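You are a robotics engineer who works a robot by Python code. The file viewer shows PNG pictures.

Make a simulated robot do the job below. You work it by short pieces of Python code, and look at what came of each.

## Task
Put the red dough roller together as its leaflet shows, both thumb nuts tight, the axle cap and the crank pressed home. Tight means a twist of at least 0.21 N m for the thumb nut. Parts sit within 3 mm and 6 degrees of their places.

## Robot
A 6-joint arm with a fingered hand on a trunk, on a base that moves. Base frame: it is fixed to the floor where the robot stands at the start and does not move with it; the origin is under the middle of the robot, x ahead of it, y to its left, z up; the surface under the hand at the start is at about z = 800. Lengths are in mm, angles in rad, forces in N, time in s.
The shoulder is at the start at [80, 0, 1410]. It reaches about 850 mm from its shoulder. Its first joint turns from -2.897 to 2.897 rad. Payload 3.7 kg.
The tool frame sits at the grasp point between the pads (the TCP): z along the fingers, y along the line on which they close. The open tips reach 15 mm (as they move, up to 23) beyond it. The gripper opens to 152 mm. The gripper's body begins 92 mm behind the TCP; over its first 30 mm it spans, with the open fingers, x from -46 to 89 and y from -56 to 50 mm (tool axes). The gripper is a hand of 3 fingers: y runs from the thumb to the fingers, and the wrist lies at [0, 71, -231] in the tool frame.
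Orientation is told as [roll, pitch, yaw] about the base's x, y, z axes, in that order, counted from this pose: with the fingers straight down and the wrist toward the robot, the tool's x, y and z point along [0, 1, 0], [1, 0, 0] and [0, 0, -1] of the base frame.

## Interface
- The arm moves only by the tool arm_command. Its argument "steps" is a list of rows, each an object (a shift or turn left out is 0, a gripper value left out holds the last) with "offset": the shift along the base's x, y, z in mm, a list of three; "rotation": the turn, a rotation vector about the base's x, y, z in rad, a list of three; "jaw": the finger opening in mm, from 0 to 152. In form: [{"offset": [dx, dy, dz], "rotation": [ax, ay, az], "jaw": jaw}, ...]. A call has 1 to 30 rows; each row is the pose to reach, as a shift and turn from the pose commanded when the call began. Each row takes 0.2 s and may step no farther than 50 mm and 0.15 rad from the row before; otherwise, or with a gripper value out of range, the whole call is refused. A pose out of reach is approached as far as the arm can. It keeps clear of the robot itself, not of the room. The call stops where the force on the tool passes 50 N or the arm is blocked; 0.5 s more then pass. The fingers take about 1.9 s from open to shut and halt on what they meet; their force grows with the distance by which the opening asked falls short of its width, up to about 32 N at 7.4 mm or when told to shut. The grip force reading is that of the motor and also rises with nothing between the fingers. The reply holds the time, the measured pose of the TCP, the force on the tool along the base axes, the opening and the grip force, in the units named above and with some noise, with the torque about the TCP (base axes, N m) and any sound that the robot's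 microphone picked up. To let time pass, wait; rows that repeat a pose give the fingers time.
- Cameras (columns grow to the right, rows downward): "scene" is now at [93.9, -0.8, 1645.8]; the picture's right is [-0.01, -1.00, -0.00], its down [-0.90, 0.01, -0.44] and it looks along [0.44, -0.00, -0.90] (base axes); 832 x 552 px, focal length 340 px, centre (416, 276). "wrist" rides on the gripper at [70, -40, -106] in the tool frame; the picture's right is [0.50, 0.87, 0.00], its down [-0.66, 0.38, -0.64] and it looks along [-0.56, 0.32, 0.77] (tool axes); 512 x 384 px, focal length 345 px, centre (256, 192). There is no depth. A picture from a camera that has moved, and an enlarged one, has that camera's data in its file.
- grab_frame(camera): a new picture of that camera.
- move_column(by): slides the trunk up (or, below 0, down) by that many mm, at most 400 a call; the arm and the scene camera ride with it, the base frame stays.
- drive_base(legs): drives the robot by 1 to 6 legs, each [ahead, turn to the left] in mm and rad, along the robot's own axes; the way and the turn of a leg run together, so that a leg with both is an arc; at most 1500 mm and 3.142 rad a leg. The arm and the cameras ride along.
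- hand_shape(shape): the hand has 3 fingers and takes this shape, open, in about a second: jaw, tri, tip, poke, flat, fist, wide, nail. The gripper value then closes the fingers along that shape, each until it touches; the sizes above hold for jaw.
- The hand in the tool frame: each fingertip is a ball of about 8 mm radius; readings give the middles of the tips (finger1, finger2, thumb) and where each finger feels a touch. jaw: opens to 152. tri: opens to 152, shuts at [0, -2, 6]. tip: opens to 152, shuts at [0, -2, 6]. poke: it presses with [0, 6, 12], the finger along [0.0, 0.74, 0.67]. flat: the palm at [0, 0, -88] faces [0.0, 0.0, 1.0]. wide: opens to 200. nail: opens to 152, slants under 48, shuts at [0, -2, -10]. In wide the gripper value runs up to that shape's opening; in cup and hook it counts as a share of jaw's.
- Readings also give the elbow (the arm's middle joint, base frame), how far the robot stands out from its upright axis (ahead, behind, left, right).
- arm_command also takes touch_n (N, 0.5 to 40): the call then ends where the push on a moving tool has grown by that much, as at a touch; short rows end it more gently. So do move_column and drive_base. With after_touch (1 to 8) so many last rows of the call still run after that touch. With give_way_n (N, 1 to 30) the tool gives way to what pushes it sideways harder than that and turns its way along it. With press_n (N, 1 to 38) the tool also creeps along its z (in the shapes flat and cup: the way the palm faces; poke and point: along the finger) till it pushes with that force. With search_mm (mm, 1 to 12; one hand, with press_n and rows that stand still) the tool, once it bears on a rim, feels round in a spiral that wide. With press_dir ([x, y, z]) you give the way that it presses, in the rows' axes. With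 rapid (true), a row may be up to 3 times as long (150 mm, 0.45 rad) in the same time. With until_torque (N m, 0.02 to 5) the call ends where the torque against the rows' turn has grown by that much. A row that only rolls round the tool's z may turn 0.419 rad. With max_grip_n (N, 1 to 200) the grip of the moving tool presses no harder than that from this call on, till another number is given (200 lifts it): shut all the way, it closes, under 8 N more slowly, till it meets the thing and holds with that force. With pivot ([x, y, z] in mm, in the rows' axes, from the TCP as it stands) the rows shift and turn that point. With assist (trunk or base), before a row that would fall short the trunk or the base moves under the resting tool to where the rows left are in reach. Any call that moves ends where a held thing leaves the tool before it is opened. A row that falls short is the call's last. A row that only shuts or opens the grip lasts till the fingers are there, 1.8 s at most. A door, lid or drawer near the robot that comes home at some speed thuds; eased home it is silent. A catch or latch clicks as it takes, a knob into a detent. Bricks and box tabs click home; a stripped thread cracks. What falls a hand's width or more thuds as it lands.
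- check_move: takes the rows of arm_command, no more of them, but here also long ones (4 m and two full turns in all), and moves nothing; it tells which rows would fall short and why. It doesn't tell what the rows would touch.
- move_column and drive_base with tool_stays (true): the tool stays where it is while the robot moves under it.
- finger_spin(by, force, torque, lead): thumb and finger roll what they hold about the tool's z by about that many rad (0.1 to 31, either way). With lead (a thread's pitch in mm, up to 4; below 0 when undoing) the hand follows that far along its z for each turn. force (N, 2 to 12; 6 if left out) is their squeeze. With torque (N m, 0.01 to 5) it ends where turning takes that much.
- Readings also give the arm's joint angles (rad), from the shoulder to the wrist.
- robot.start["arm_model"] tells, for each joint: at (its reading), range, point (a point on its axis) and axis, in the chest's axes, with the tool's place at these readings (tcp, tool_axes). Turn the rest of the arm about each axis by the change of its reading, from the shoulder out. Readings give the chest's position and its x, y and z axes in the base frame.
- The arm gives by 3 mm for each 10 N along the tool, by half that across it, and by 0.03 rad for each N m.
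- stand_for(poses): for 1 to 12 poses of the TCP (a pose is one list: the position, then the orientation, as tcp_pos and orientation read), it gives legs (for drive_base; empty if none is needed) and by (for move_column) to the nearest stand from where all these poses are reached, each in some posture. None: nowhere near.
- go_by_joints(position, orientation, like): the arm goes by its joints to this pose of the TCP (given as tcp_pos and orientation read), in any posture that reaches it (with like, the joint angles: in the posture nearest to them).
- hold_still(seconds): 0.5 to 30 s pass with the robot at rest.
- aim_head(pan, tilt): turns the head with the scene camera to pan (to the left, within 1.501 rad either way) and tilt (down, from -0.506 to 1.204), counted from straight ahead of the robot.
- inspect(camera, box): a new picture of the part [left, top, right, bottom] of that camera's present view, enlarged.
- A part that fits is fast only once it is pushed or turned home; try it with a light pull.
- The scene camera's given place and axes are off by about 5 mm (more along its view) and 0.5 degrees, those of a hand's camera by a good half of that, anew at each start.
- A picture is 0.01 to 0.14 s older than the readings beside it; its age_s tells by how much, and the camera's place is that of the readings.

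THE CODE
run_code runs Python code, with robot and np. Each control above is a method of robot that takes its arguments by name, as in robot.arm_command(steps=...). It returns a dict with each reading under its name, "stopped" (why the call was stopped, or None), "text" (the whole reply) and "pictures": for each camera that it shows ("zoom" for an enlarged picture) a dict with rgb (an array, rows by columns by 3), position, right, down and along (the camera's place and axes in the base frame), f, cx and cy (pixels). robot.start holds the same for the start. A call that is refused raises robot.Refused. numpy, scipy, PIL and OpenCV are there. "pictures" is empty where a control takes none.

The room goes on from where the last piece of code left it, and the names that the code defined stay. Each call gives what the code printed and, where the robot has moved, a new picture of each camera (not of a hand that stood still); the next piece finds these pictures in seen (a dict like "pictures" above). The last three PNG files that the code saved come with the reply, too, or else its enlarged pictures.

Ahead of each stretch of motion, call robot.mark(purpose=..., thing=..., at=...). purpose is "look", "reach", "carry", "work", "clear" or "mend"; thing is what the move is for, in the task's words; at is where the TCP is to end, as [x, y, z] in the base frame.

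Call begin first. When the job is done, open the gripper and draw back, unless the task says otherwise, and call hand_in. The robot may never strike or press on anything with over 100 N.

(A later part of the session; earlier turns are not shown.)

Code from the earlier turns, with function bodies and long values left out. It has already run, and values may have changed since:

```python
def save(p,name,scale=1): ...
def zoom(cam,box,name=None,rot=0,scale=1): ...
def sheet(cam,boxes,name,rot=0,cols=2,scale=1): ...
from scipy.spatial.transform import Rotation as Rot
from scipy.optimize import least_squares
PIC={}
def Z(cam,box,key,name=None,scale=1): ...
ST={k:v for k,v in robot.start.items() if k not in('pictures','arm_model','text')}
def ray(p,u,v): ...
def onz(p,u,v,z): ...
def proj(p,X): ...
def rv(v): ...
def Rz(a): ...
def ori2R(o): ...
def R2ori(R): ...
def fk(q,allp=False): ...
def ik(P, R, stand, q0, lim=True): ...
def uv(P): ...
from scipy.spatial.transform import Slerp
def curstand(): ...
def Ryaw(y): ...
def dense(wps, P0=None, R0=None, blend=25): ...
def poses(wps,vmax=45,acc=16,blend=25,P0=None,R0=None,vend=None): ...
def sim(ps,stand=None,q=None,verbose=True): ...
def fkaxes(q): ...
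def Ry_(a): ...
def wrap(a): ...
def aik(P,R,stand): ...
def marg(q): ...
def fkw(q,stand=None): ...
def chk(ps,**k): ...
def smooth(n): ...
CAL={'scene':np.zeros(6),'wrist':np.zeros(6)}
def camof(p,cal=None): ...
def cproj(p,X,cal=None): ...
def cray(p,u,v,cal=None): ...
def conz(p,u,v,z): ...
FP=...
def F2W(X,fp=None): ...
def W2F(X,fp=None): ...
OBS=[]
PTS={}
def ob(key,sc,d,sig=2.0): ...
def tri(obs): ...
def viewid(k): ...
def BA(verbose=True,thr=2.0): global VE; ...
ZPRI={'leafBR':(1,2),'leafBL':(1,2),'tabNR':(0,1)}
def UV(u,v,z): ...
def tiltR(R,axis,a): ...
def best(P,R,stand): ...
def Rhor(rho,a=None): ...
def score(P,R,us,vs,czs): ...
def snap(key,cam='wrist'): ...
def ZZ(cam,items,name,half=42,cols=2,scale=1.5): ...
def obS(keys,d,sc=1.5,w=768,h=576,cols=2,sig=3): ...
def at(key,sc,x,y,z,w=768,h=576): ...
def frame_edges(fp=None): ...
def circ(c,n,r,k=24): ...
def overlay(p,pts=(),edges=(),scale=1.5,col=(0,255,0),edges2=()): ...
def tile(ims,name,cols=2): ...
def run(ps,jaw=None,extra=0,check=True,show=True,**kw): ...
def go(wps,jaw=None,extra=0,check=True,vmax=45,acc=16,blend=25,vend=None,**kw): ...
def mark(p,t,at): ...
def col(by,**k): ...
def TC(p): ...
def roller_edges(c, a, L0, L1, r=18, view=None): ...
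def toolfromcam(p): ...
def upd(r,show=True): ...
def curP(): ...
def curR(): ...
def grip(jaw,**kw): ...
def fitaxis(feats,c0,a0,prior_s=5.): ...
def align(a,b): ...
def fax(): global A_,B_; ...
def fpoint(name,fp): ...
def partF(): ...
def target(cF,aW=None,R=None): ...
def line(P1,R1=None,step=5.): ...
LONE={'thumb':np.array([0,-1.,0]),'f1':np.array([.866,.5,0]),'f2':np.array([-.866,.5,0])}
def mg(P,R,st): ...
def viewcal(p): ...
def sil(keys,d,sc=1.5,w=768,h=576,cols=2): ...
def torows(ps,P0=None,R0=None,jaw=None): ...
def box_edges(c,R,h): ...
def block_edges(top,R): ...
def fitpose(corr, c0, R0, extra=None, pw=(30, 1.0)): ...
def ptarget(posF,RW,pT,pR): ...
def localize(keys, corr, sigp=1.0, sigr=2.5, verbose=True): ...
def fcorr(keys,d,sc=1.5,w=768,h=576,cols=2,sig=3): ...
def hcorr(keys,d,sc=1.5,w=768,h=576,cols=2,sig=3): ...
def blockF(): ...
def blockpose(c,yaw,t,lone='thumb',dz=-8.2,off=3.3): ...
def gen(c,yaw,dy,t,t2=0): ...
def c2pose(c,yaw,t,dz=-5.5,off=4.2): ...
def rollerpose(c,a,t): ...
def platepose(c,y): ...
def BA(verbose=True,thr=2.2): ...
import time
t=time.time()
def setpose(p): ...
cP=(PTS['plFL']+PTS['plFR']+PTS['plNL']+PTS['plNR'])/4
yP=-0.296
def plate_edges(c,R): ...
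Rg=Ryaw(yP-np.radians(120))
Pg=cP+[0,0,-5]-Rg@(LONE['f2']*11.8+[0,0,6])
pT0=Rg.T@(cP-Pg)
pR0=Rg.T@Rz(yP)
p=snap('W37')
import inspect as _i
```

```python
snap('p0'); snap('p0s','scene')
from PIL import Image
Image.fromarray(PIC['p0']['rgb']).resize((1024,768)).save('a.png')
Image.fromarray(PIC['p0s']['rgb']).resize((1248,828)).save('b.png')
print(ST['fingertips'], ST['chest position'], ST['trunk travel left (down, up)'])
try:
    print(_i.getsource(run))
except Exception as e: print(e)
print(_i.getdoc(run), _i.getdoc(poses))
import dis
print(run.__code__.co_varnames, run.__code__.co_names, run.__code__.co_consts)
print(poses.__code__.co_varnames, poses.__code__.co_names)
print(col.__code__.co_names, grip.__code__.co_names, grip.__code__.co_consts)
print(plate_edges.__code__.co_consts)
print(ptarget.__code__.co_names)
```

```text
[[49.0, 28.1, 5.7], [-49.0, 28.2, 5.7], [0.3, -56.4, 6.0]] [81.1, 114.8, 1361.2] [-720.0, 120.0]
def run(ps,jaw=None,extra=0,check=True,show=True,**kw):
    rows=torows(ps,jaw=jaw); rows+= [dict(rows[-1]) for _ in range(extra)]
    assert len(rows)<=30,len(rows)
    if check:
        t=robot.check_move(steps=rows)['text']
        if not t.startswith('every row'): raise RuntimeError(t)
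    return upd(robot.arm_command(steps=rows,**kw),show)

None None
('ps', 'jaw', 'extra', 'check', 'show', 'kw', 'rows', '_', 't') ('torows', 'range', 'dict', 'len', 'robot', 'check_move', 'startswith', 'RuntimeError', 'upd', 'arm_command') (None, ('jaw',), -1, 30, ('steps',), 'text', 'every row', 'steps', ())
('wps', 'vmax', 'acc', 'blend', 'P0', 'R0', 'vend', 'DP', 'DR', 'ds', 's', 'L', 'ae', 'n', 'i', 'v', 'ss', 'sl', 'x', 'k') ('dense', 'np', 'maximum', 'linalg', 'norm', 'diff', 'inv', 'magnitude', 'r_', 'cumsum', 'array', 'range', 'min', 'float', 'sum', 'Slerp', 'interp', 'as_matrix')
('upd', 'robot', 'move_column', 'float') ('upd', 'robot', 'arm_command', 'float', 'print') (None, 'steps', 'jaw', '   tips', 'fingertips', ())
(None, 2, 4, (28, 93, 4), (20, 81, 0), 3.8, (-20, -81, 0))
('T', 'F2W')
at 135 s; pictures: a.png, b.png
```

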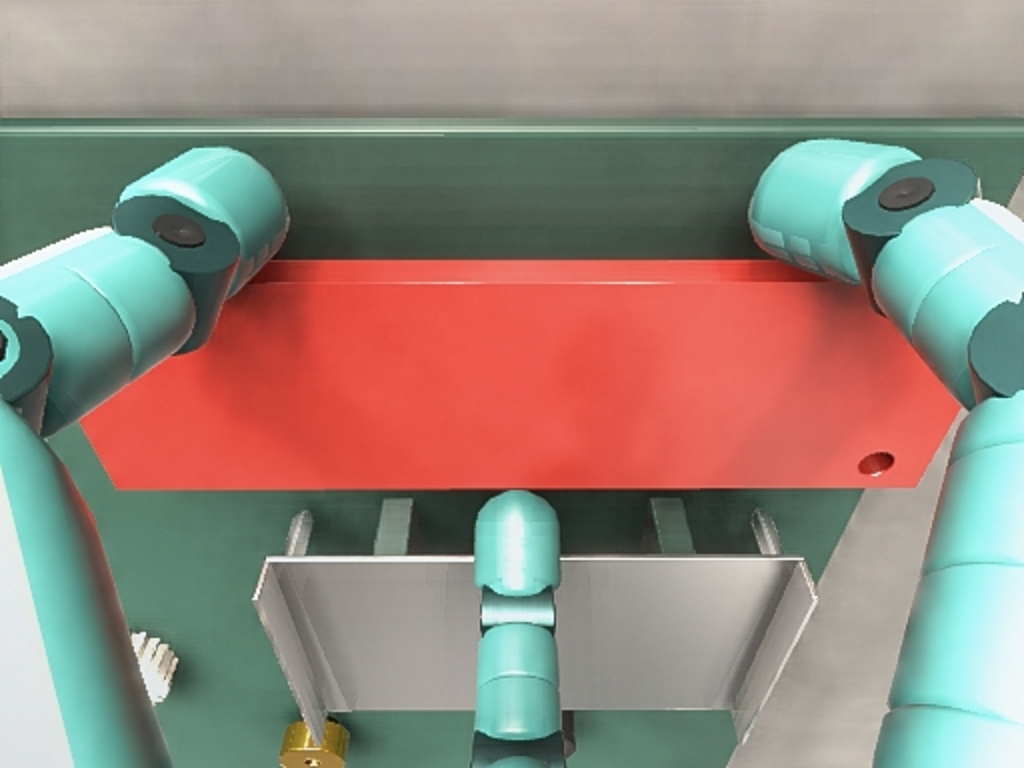

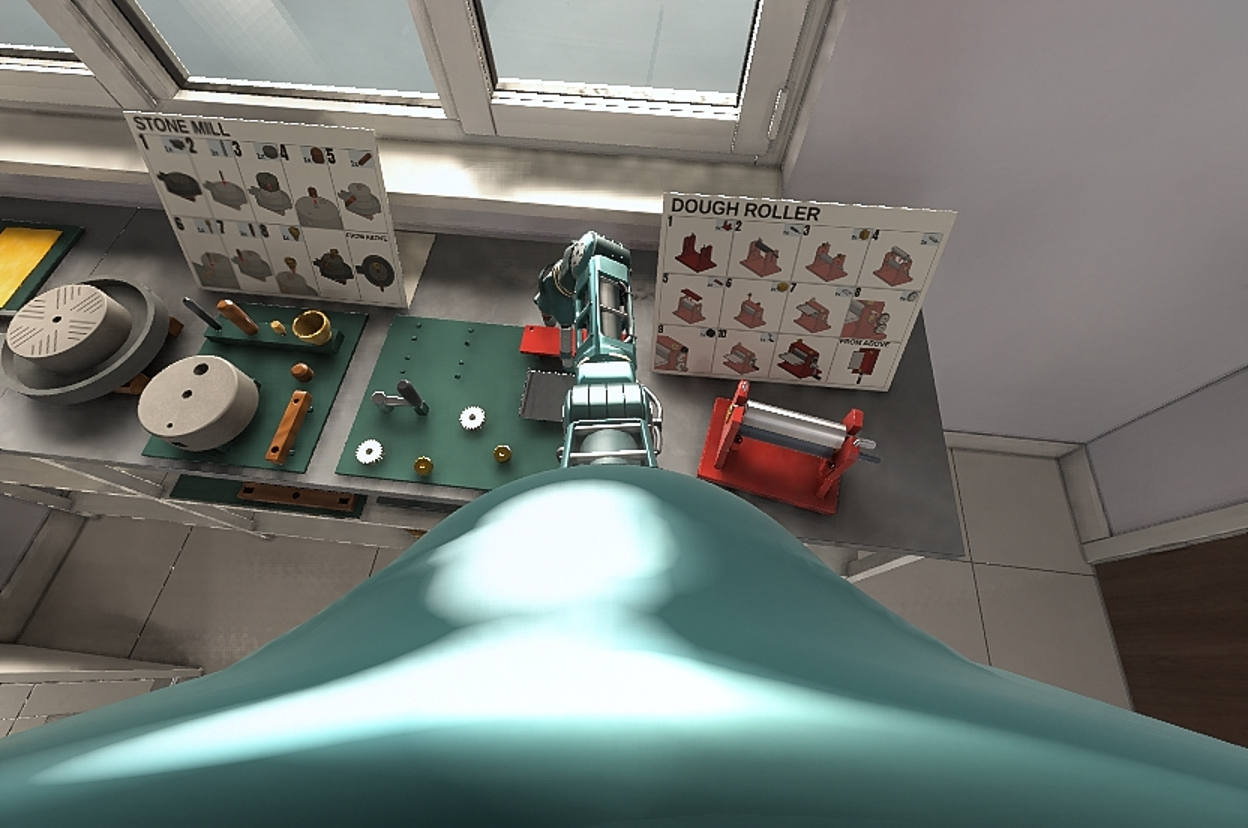

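```python
mark('reach','top plate',curP())
r=upd(robot.arm_command(steps=[{'jaw':0.}]*4,max_grip_n=14))
print(r['fingertips'], r.get('touch'))
snap('p1')
im=overlay(TC(PIC['p1']),edges=plate_edges(pT0,pR0),scale=2); im.save('a.png')
```

```text
t 137.1 stop: None | P [701.6  84.  841.4] ori [ 0.    -0.005 -2.386] F [0.9, -0.2, 0.6] T [0.02, 0.06, 0.01] w 65.1 gf 13.4
    {'mean force': [0.93, -0.06, -0.08], 'touch': [[26.8, 21.4, 5.1], [-38.3, 21.6, 6.0], [-4.8, -32.8, 5.3]], "joints allow a turn about the tool's z of": [0.698, -0.524]}
[[30.9, 18.1, 4.6], [-42.2, 24.0, 6.3], [-0.2, -35.9, 5.0]] [[26.8, 21.4, 5.1], [-38.3, 21.6, 6.0], [-4.8, -32.8, 5.3]]
at 137 s; pictures: scene, wrist, a.png
```

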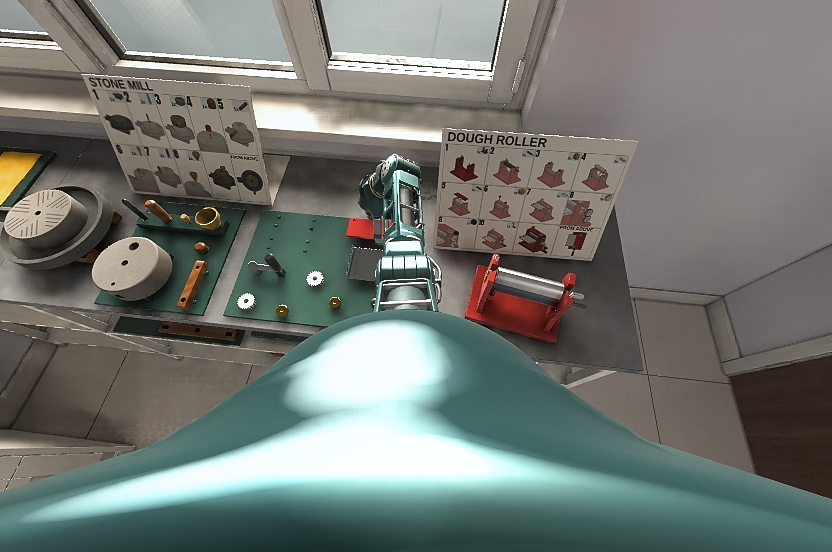

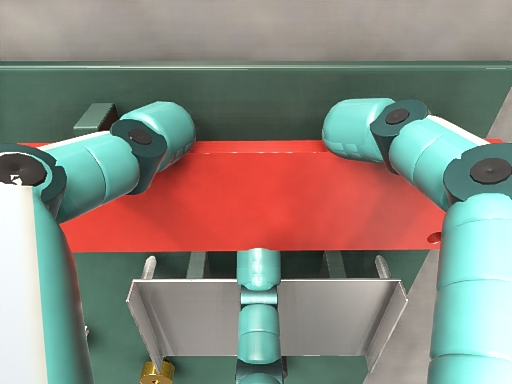

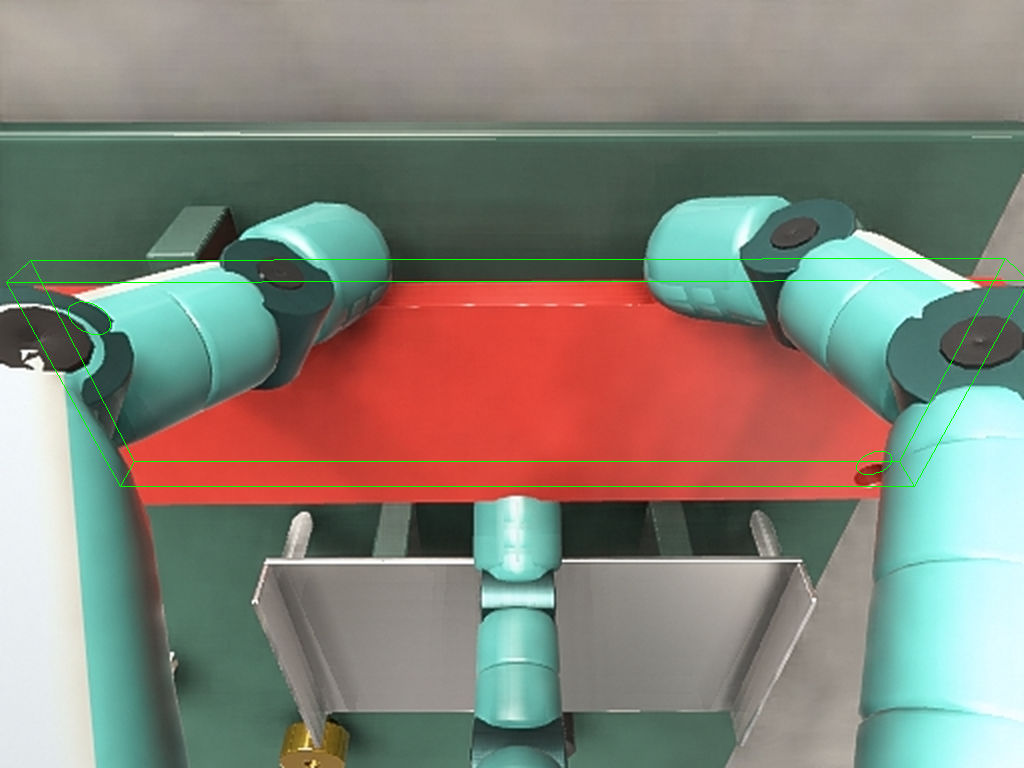

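```python
mark('carry','top plate',curP()+[0,0,112])
r=col(112)
print(r['fingertips'])
snap('p2')
im=overlay(TC(PIC['p2']),edges=plate_edges(pT0,pR0),scale=2); im.save('a.png')
ZZ('wrist',{'p2a':(42,150),'p2b':(480,150),'p2c':(430,235),'p2d':(80,240)},'b.png')
```

```text
t 139.1 stop: None | P [702.4  84.6 951.6] ori [ 0.004 -0.003 -2.387] F [1.3, -0.2, -2.0] T [0.01, -0.04, -0.01] w 65.0 gf 14.5
    {'touch': [[24.8, 20.2, 4.3], [-38.2, 22.5, 5.9], [-5.2, -31.9, 5.4]]}
[[28.9, 16.7, 5.2], [-43.0, 25.0, 5.8], [0.6, -35.5, 4.3]]
at 139 s; pictures: scene, wrist, a.png, b.png
```

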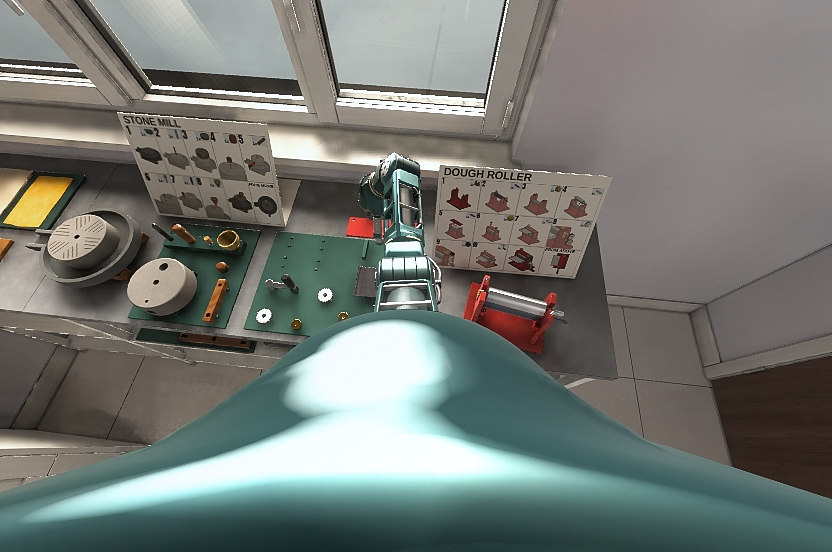

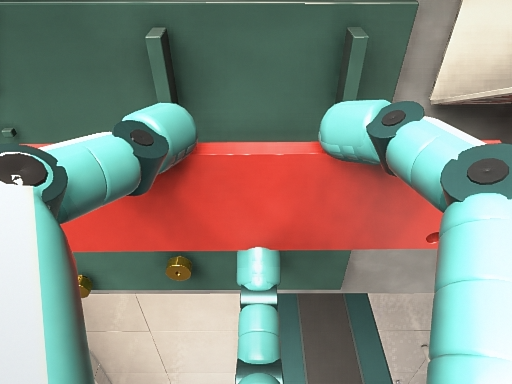

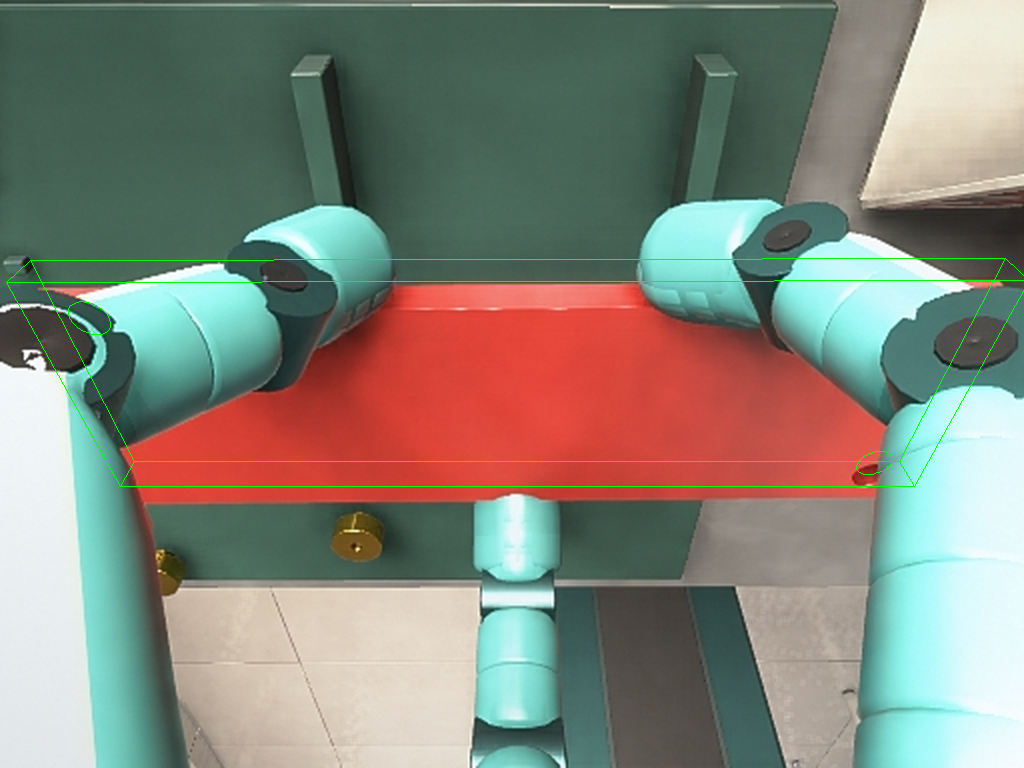

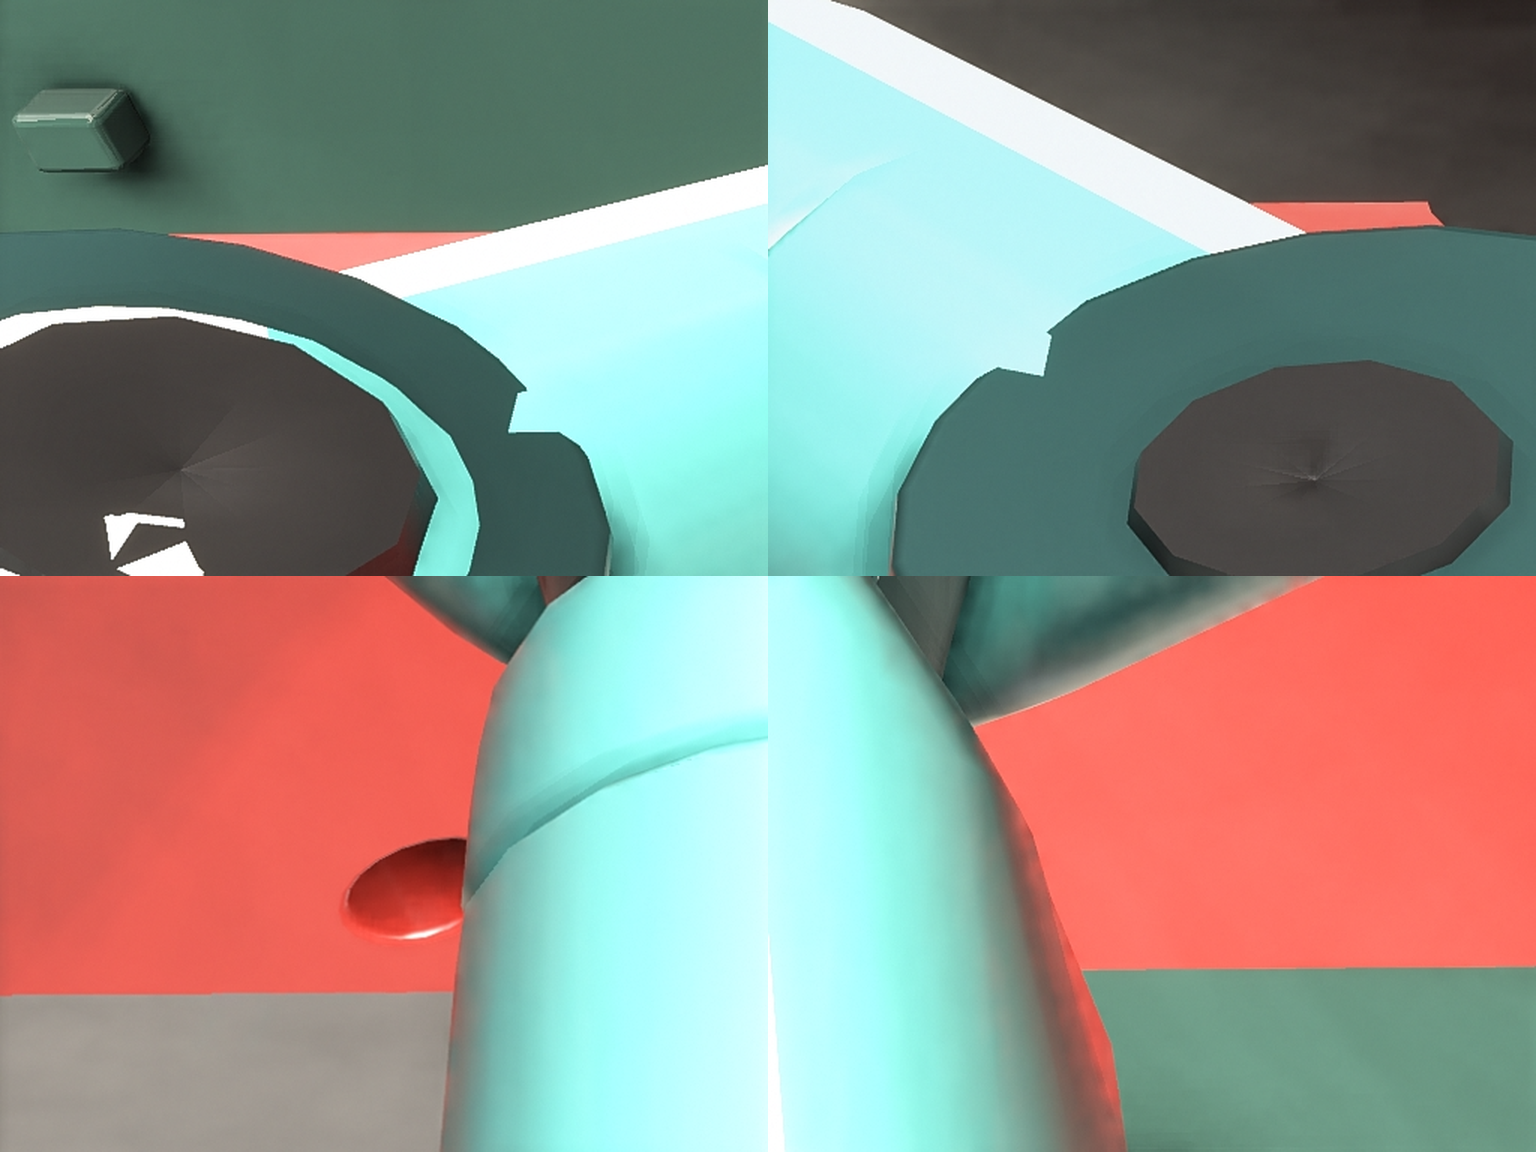

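```python
ZZ('wrist',{'p2e':(215,150),'p2f':(300,150),'p2g':(200,240),'p2h':(320,240)},'b.png')
```

```text
at 139 s; pictures: b.png
```

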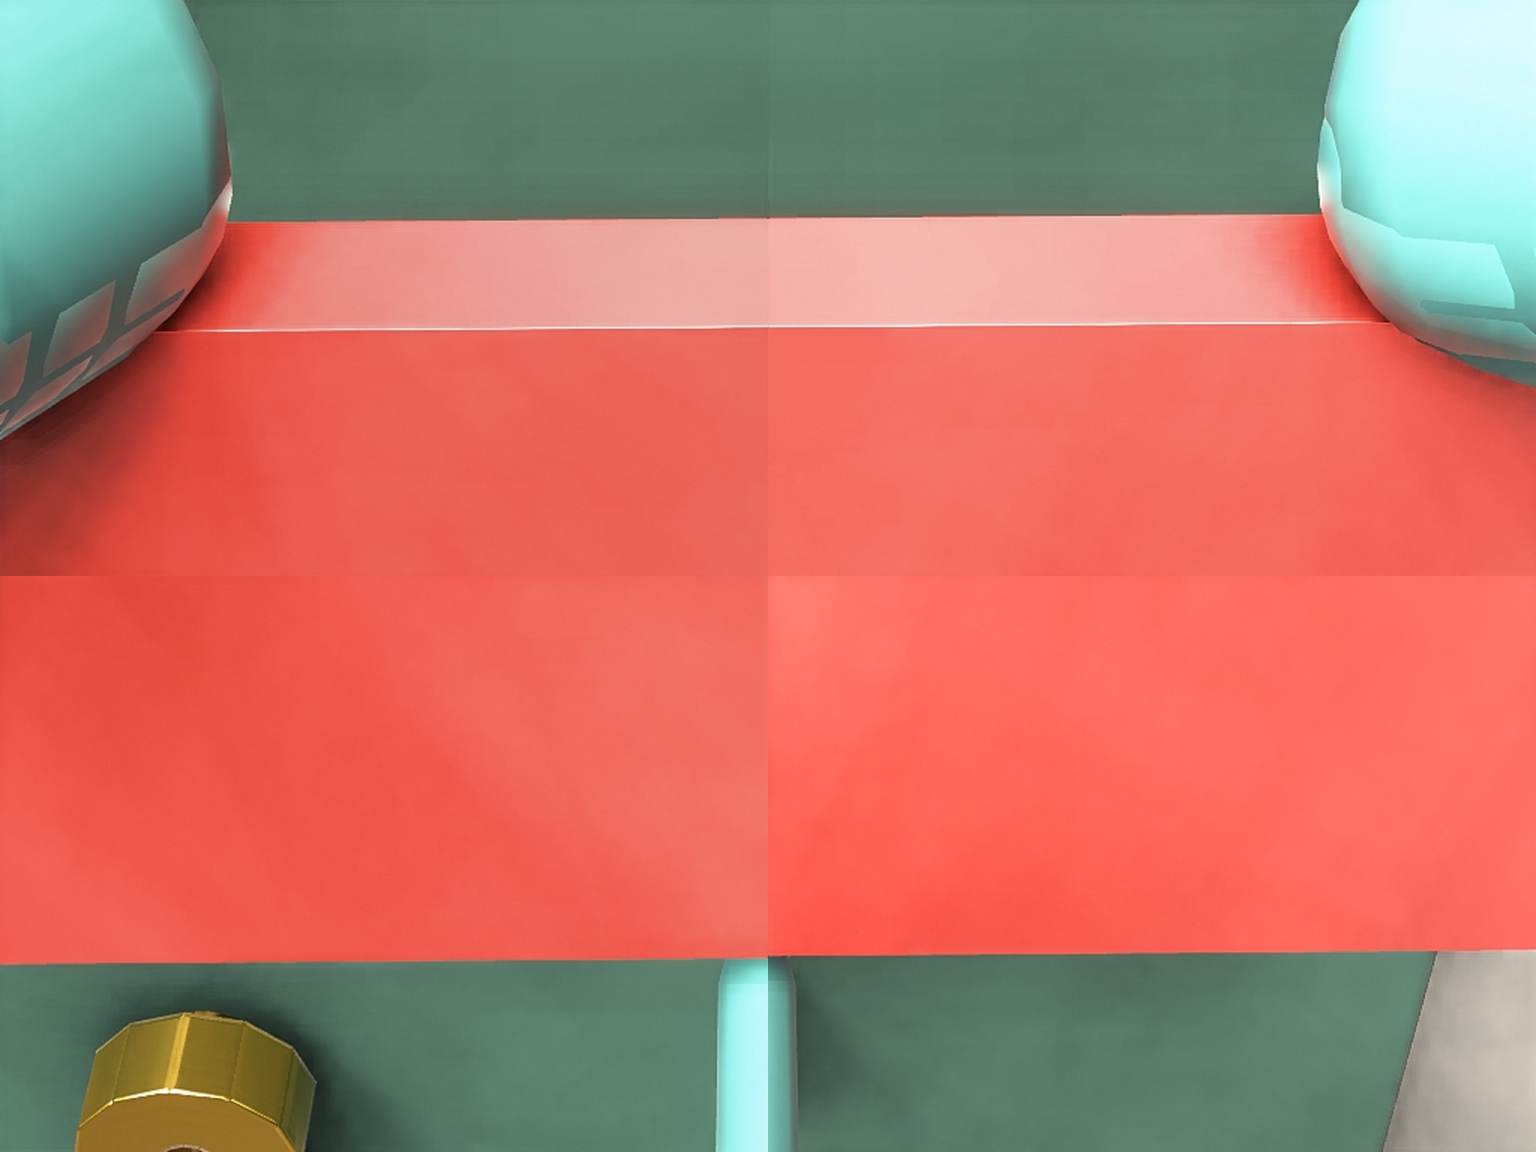

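```python
def tl(keys,x,y,sc=1.5,w=768,h=576,cols=2):
    i=int(y//h)*cols+int(x//w); return keys[i],(x%w)/sc,(y%h)/sc
def lineres(p,A,B,u,v):
    q=cproj(p,np.array([A,B]),viewcal(p)); d=q[1]-q[0]; d/=np.linalg.norm(d); return (u-q[0,0])*d[1]-(v-q[0,1])*d[0]
def mklines(L,tool=True,sig=2.):
    # L: list of (keys,(x,y),A,B)
    LL=[]
    for keys,(x,y),A,B in L:
        k,u,v=tl(keys,x,y); LL.append((TC(PIC[k]) if tool else PIC[k],u,v,np.array(A,float),np.array(B,float)))
    return lambda c,R:[lineres(p,c+R@A,c+R@B,u,v)/sig for p,u,v,A,B in LL]
K1=['p2a','p2b','p2c','p2d'];K2=['p2e','p2f','p2g','p2h']
FB=((28,93,-8),(28,-93,-8));FT=((28,93,0),(28,-93,0));NT=((-28,93,0),(-28,-93,0))
ex=mklines([(K1,(200,235),*FB),(K1,(480,232),*FB),(K1,(1270,203),*FB),(K1,(10,995),*NT),(K1,(440,991),*NT),(K1,(1100,970),*NT),(K1,(1520,967),*NT),
 (K2,(240,223),*FB),(K2,(1310,214),*FB),(K2,(200,331),*FT),(K2,(1380,322),*FT),(K2,(10,964),*NT),(K2,(1520,950),*NT)])
corr=hcorr(K1,[((28,-93,-8),(1427,202)),((-20,-81,0),(421,889))],sig=4)
pT,pR=fitpose(corr,pT0,pR0,ex)
print(pT,pT-pT0,np.degrees(Rot.from_matrix(pR0.T@pR).as_rotvec()))
ims=[overlay(TC(PIC[k]),edges=plate_edges(pT,pR),scale=1.5) for k in K1]
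S=Image.new('RGB',(1536,1152))
for i,im in enumerate(ims): S.paste(im,((i%2)*768,(i//2)*576))
S.save('a.png')
```

```text
res [-0.3 -0.2  0.4  0.6 -0.3 -0.  -0.2 -0.2 -0.   0.1 -0.1 -0.3 -0.1  0.5  0.4  0.  -0.2] sd [0.163 0.536 0.429 0.003 0.004 0.002]
[-14.083   8.336  -0.186] [-3.865  2.436 -1.186] [ 0.496 -1.671  0.103]
at 139 s; pictures: a.png
```

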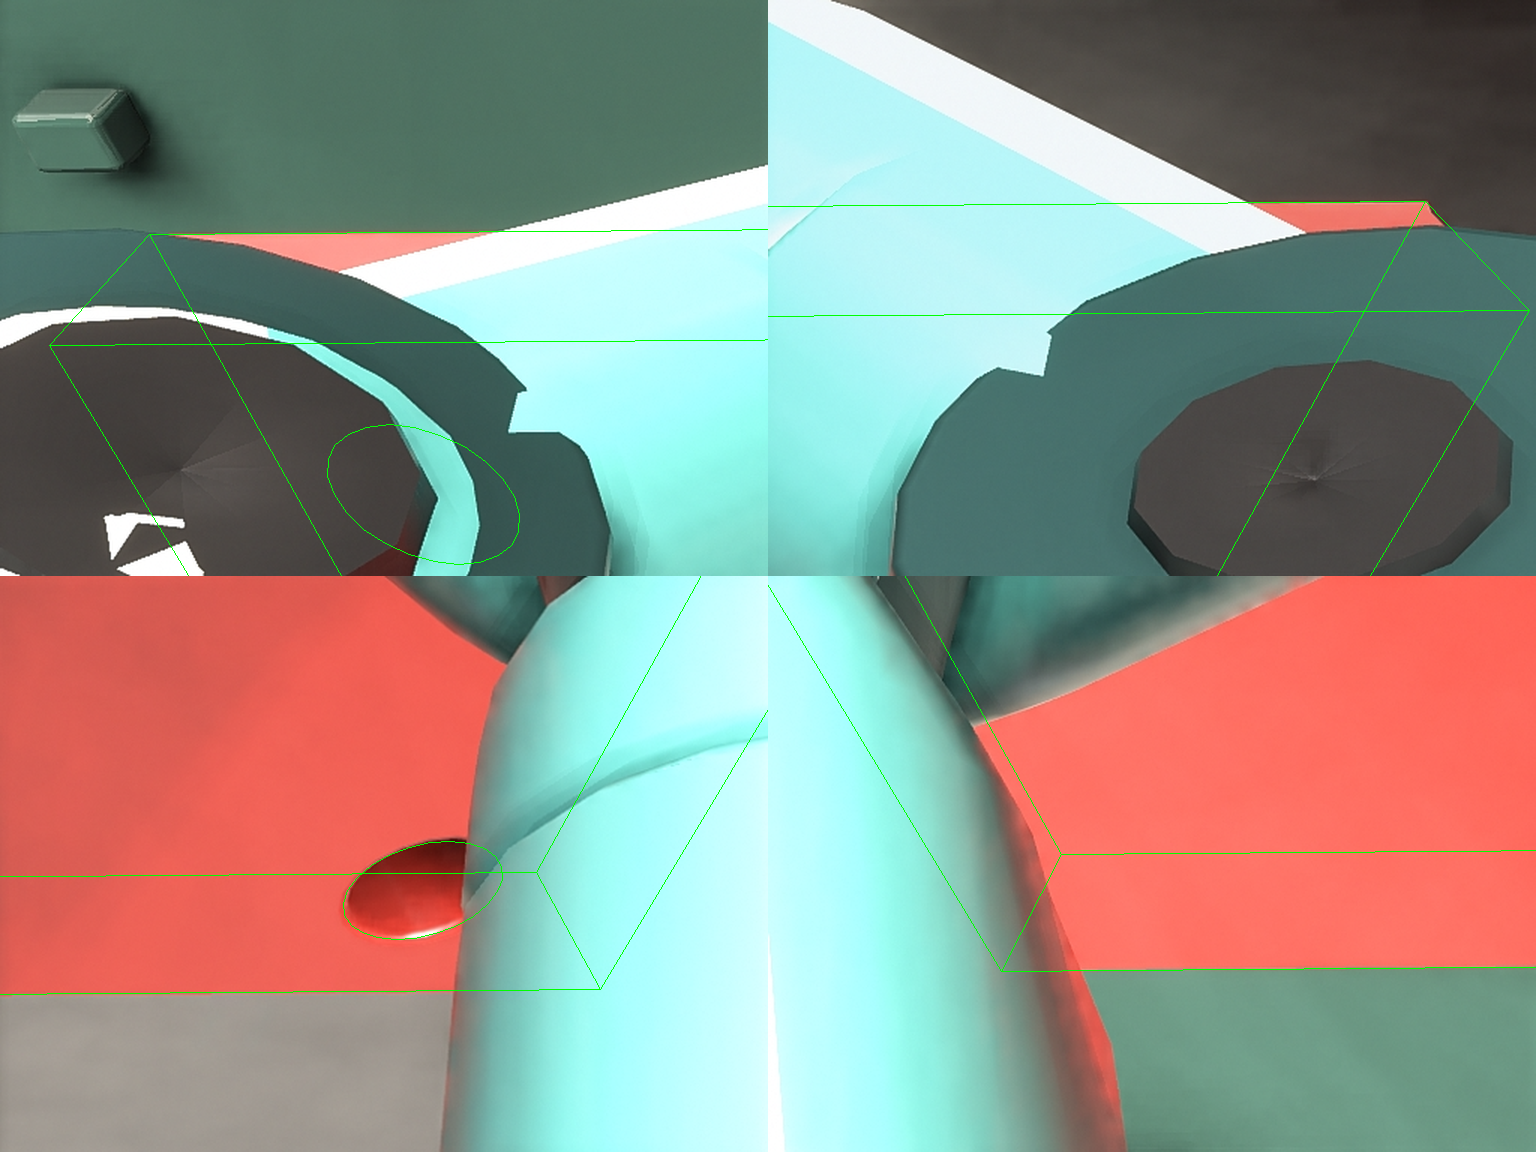

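```python
RWF=Rz(FP['th'])
P1,R1=ptarget((0,0,198),RWF,pT,pR)
print(P1,R2ori(R1),mg(P1,R1,curstand()),mg(*ptarget((0,0,152),RWF,pT,pR),curstand()))
Rm=Slerp([0,1],Rot.from_matrix([curR(),R1]))(0.4).as_matrix()
wp=[(UV(510,205,1000),Rm),(P1,R1)]
ps=poses(wp,vmax=42,acc=12,blend=80)
print(len(ps),[tuple(np.round(uv(p[0]))) for p in ps], [mg(p[0],p[1],curstand())[0] for p in ps])
mark('carry','top plate',P1)
r=run(ps,extra=1)
snap('p3'); 
im=overlay(PIC['p3'],edges=frame_edges(),edges2=plate_edges(curP()+curR()@pT,curR()@pR),scale=2.5); im.save('a.png')
```

```text
[ 446.774 -208.472 1006.408] [-0.021 -0.022 -2.574] (0.13, 1.57, 1.9) (0.25, 1.44, 1.8)
13 [(np.float64(639.0), np.float64(278.0), np.float64(955.0)), (np.float64(619.0), np.float64(267.0), np.float64(962.0)), (np.float64(590.0), np.float64(250.0), np.float64(972.0)), (np.float64(556.0), np.float64(229.0), np.float64(984.0)), (np.float64(529.0), np.float64(200.0), np.float64(993.0)), (np.float64(511.0), np.float64(163.0), np.float64(1000.0)), (np.float64(504.0), np.float64(123.0), np.float64(1002.0)), (np.float64(500.0), np.float64(82.0), np.float64(1003.0)), (np.float64(497.0), np.float64(41.0), np.float64(1004.0)), (np.float64(494.0), np.float64(-1.0), np.float64(1005.0)), (np.float64(491.0), np.float64(-36.0), np.float64(1006.0)), (np.float64(489.0), np.float64(-59.0), np.float64(1006.0)), (np.float64(488.0), np.float64(-71.0), np.float64(1006.0))] [0.81, 0.73, 0.63, 0.52, 0.43, 0.35, 0.29, 0.24, 0.2, 0.16, 0.14, 0.13, 0.13]
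t 142.2 stop: None | P [ 446.4 -206.9 1006.1] ori [-0.023 -0.016 -2.575] F [-0.5, 0.1, -2.6] T [-0.05, -0.04, -0.01] w 64.8 gf 13.8
    {'touch': [[24.8, 20.7, 5.2], [-37.7, 22.8, 6.3], [-5.3, -32.1, 4.9]], "joints allow a turn about the tool's z of": [1.222, -0.175]}
at 142 s; pictures: scene, wrist, a.png
```

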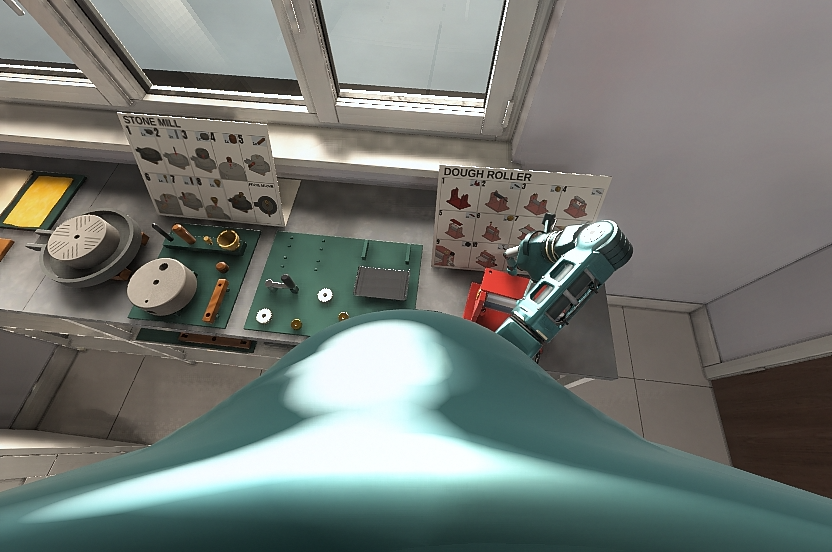

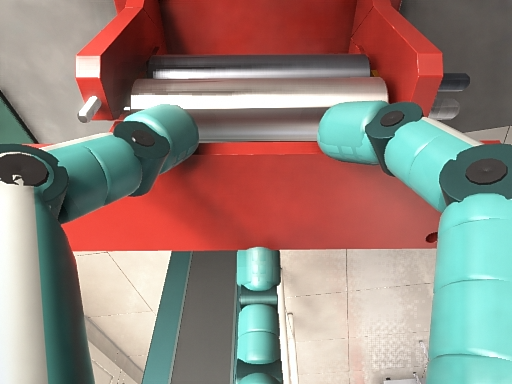

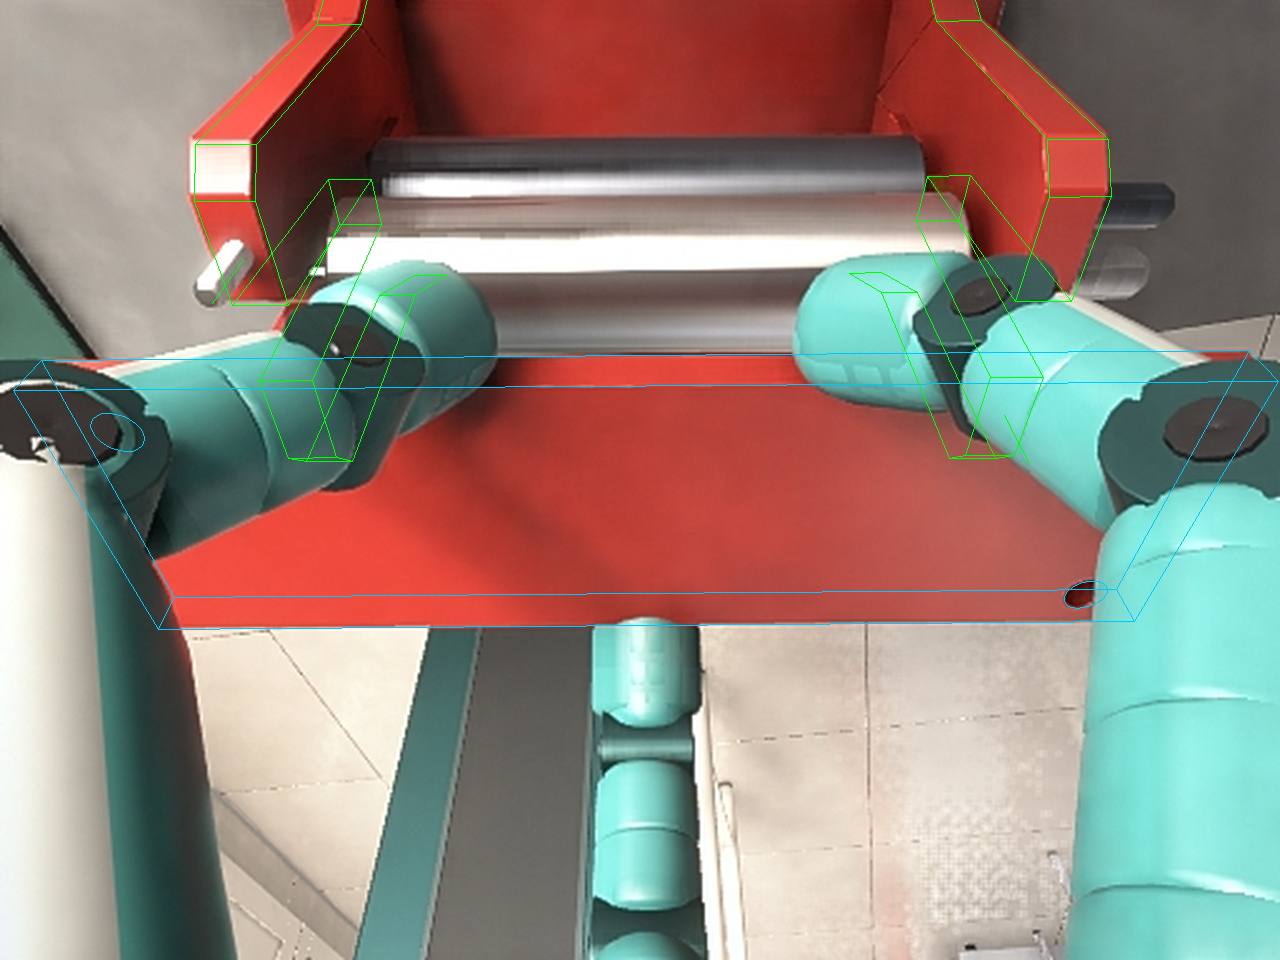

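```python
K3=['p3a','p3b','p3c','p3d']
ZZ('wrist',{'p3a':(100,90),'p3b':(425,85),'p3c':(130,30),'p3d':(390,30)},'b.png',half=48)
ims=[overlay(PIC[k],edges=frame_edges(),scale=1.5) for k in K3]
def sheet(ims,name,cols=2):
    w,h=ims[0].size; S=Image.new('RGB',(w*cols,h*((len(ims)+cols-1)//cols)))
    for i,im in enumerate(ims): S.paste(im,((i%cols)*w,(i//cols)*h))
    S.save(name)
sheet(ims,'a.png'); print(ims[0].size)
```

```text
(768, 576)
at 142 s; pictures: b.png, a.png
```

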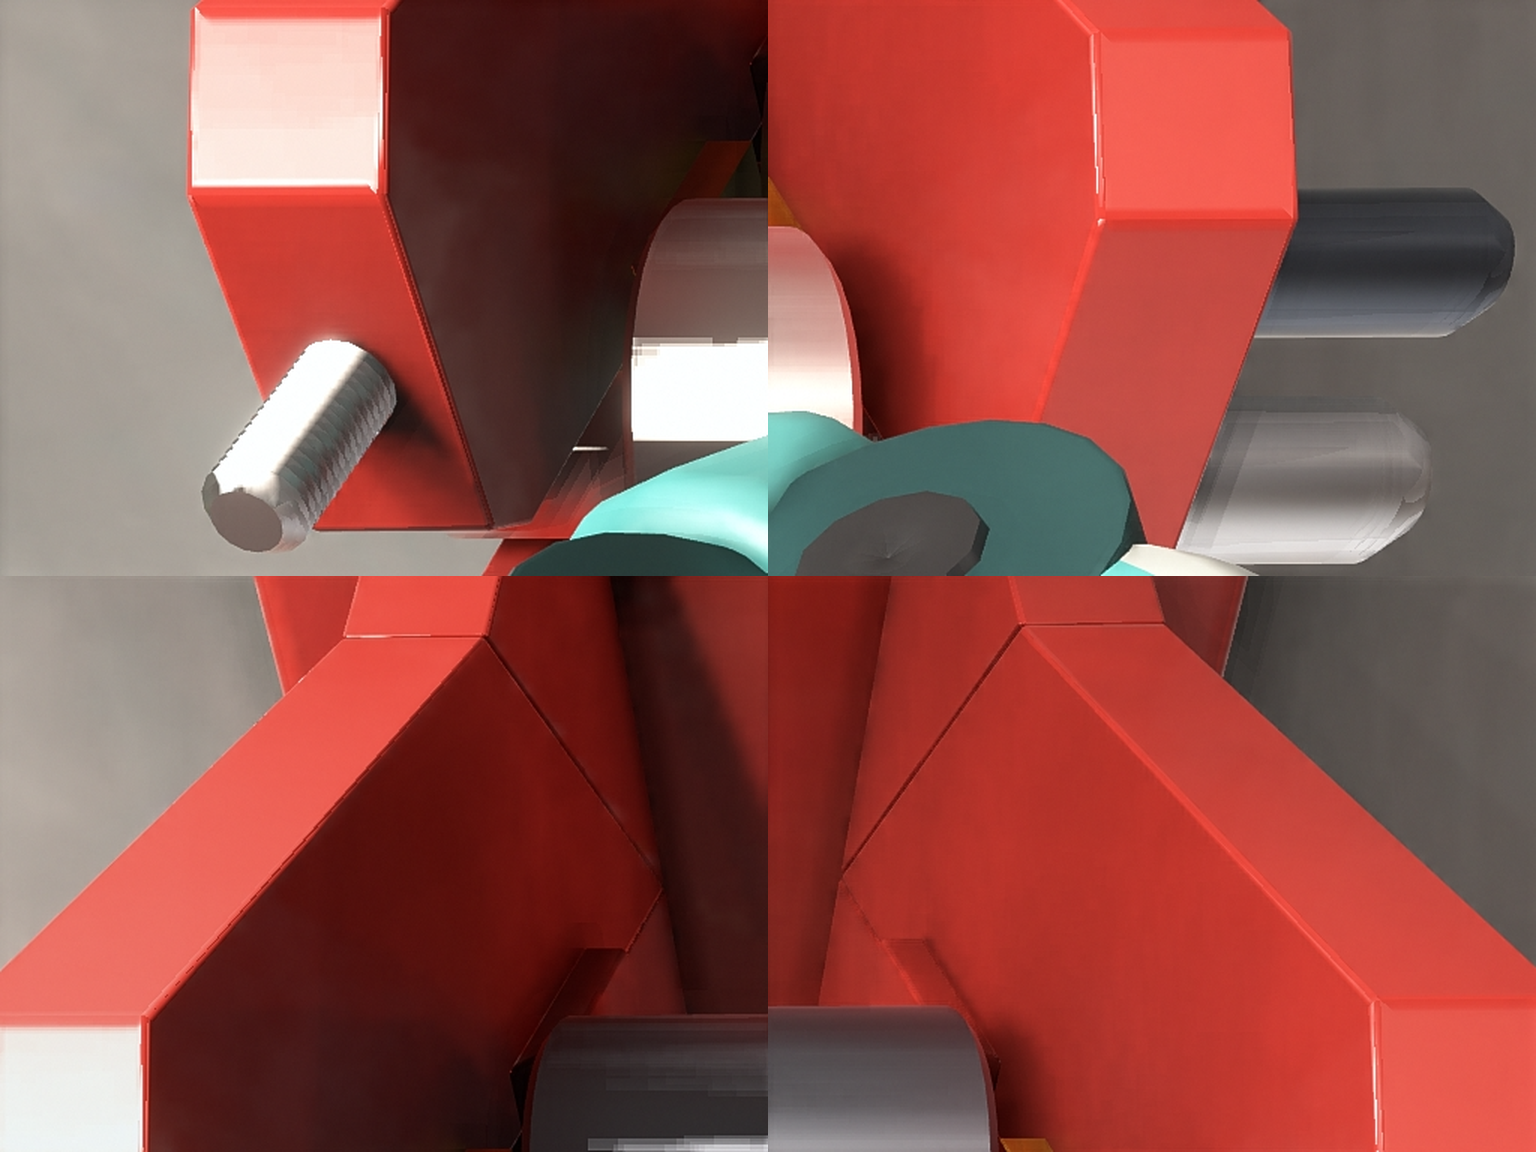

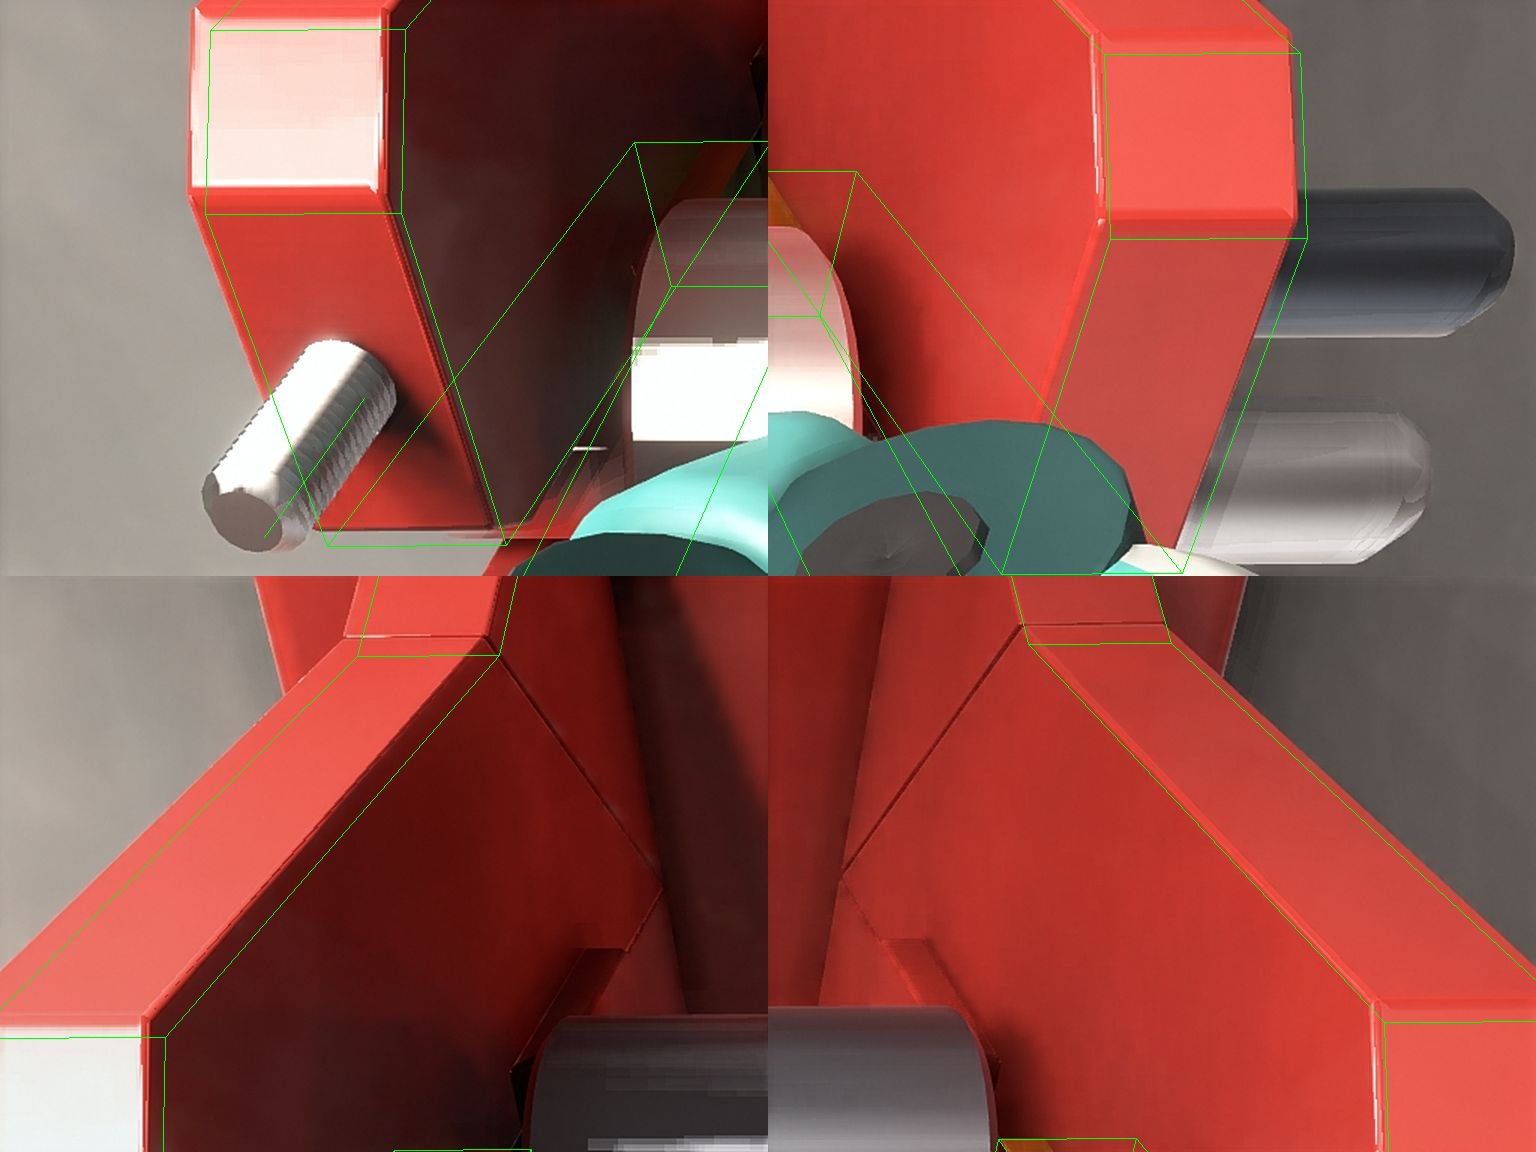

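```python
corr=fcorr(K3,[('F.L.top.o.f',(190,193)),('F.L.top.i.f',(387,192)),('F.L.ch.o.f',(194,9)),('F.L.ch.i.f',(390,8)),('F.L.stud',(247,521)),('F.L.tops.i.f',(491,528)),('F.L.tops.o.f',(314,529)),
('F.R.top.i.f',(1100,220)),('F.R.top.o.f',(1297,218)),('F.R.ch.i.f',(1095,34)),('F.R.ch.o.f',(1290,32)),
('F.L.knee.o.f',(345,636)),('F.L.knee.i.f',(486,636)),('F.R.knee.i.f',(1022,625)),('F.R.knee.o.f',(1164,624))])
localize(K3,corr)
print(W2F(curP()+curR()@pT), np.degrees(Rot.from_matrix(RWF.T@curR()@pR).as_rotvec()))
K1=['p3e','p3f','p3g','p3h']
ZZ('wrist',{'p3e':(42,150),'p3f':(480,150),'p3g':(430,235),'p3h':(258,150)},'b.png')
sheet([overlay(TC(PIC[k]),edges=plate_edges(pT,pR),scale=1.5) for k in K1],'b.png')
```

```text
view res [-0.2  0.3 -0.5  0.3  0.   0.2 -0.2  0.2  0.6 -0.9  0.5 -0.2 -0.4 -0.2  0.1 -0.3  0.2 -0.  -0.2  0.1  0.4  0.4 -0.1  0.4  0.3  0.1 -0.3  0.1 -0.   0.1] err [ 0.6  0.6  0.2 -2.8  0.9  0.2] shift [-0.91 -0.69  0.49]
[ -1.983   0.568 198.176] [ 0.327  0.077 -0.026]
at 142 s; pictures: b.png
```

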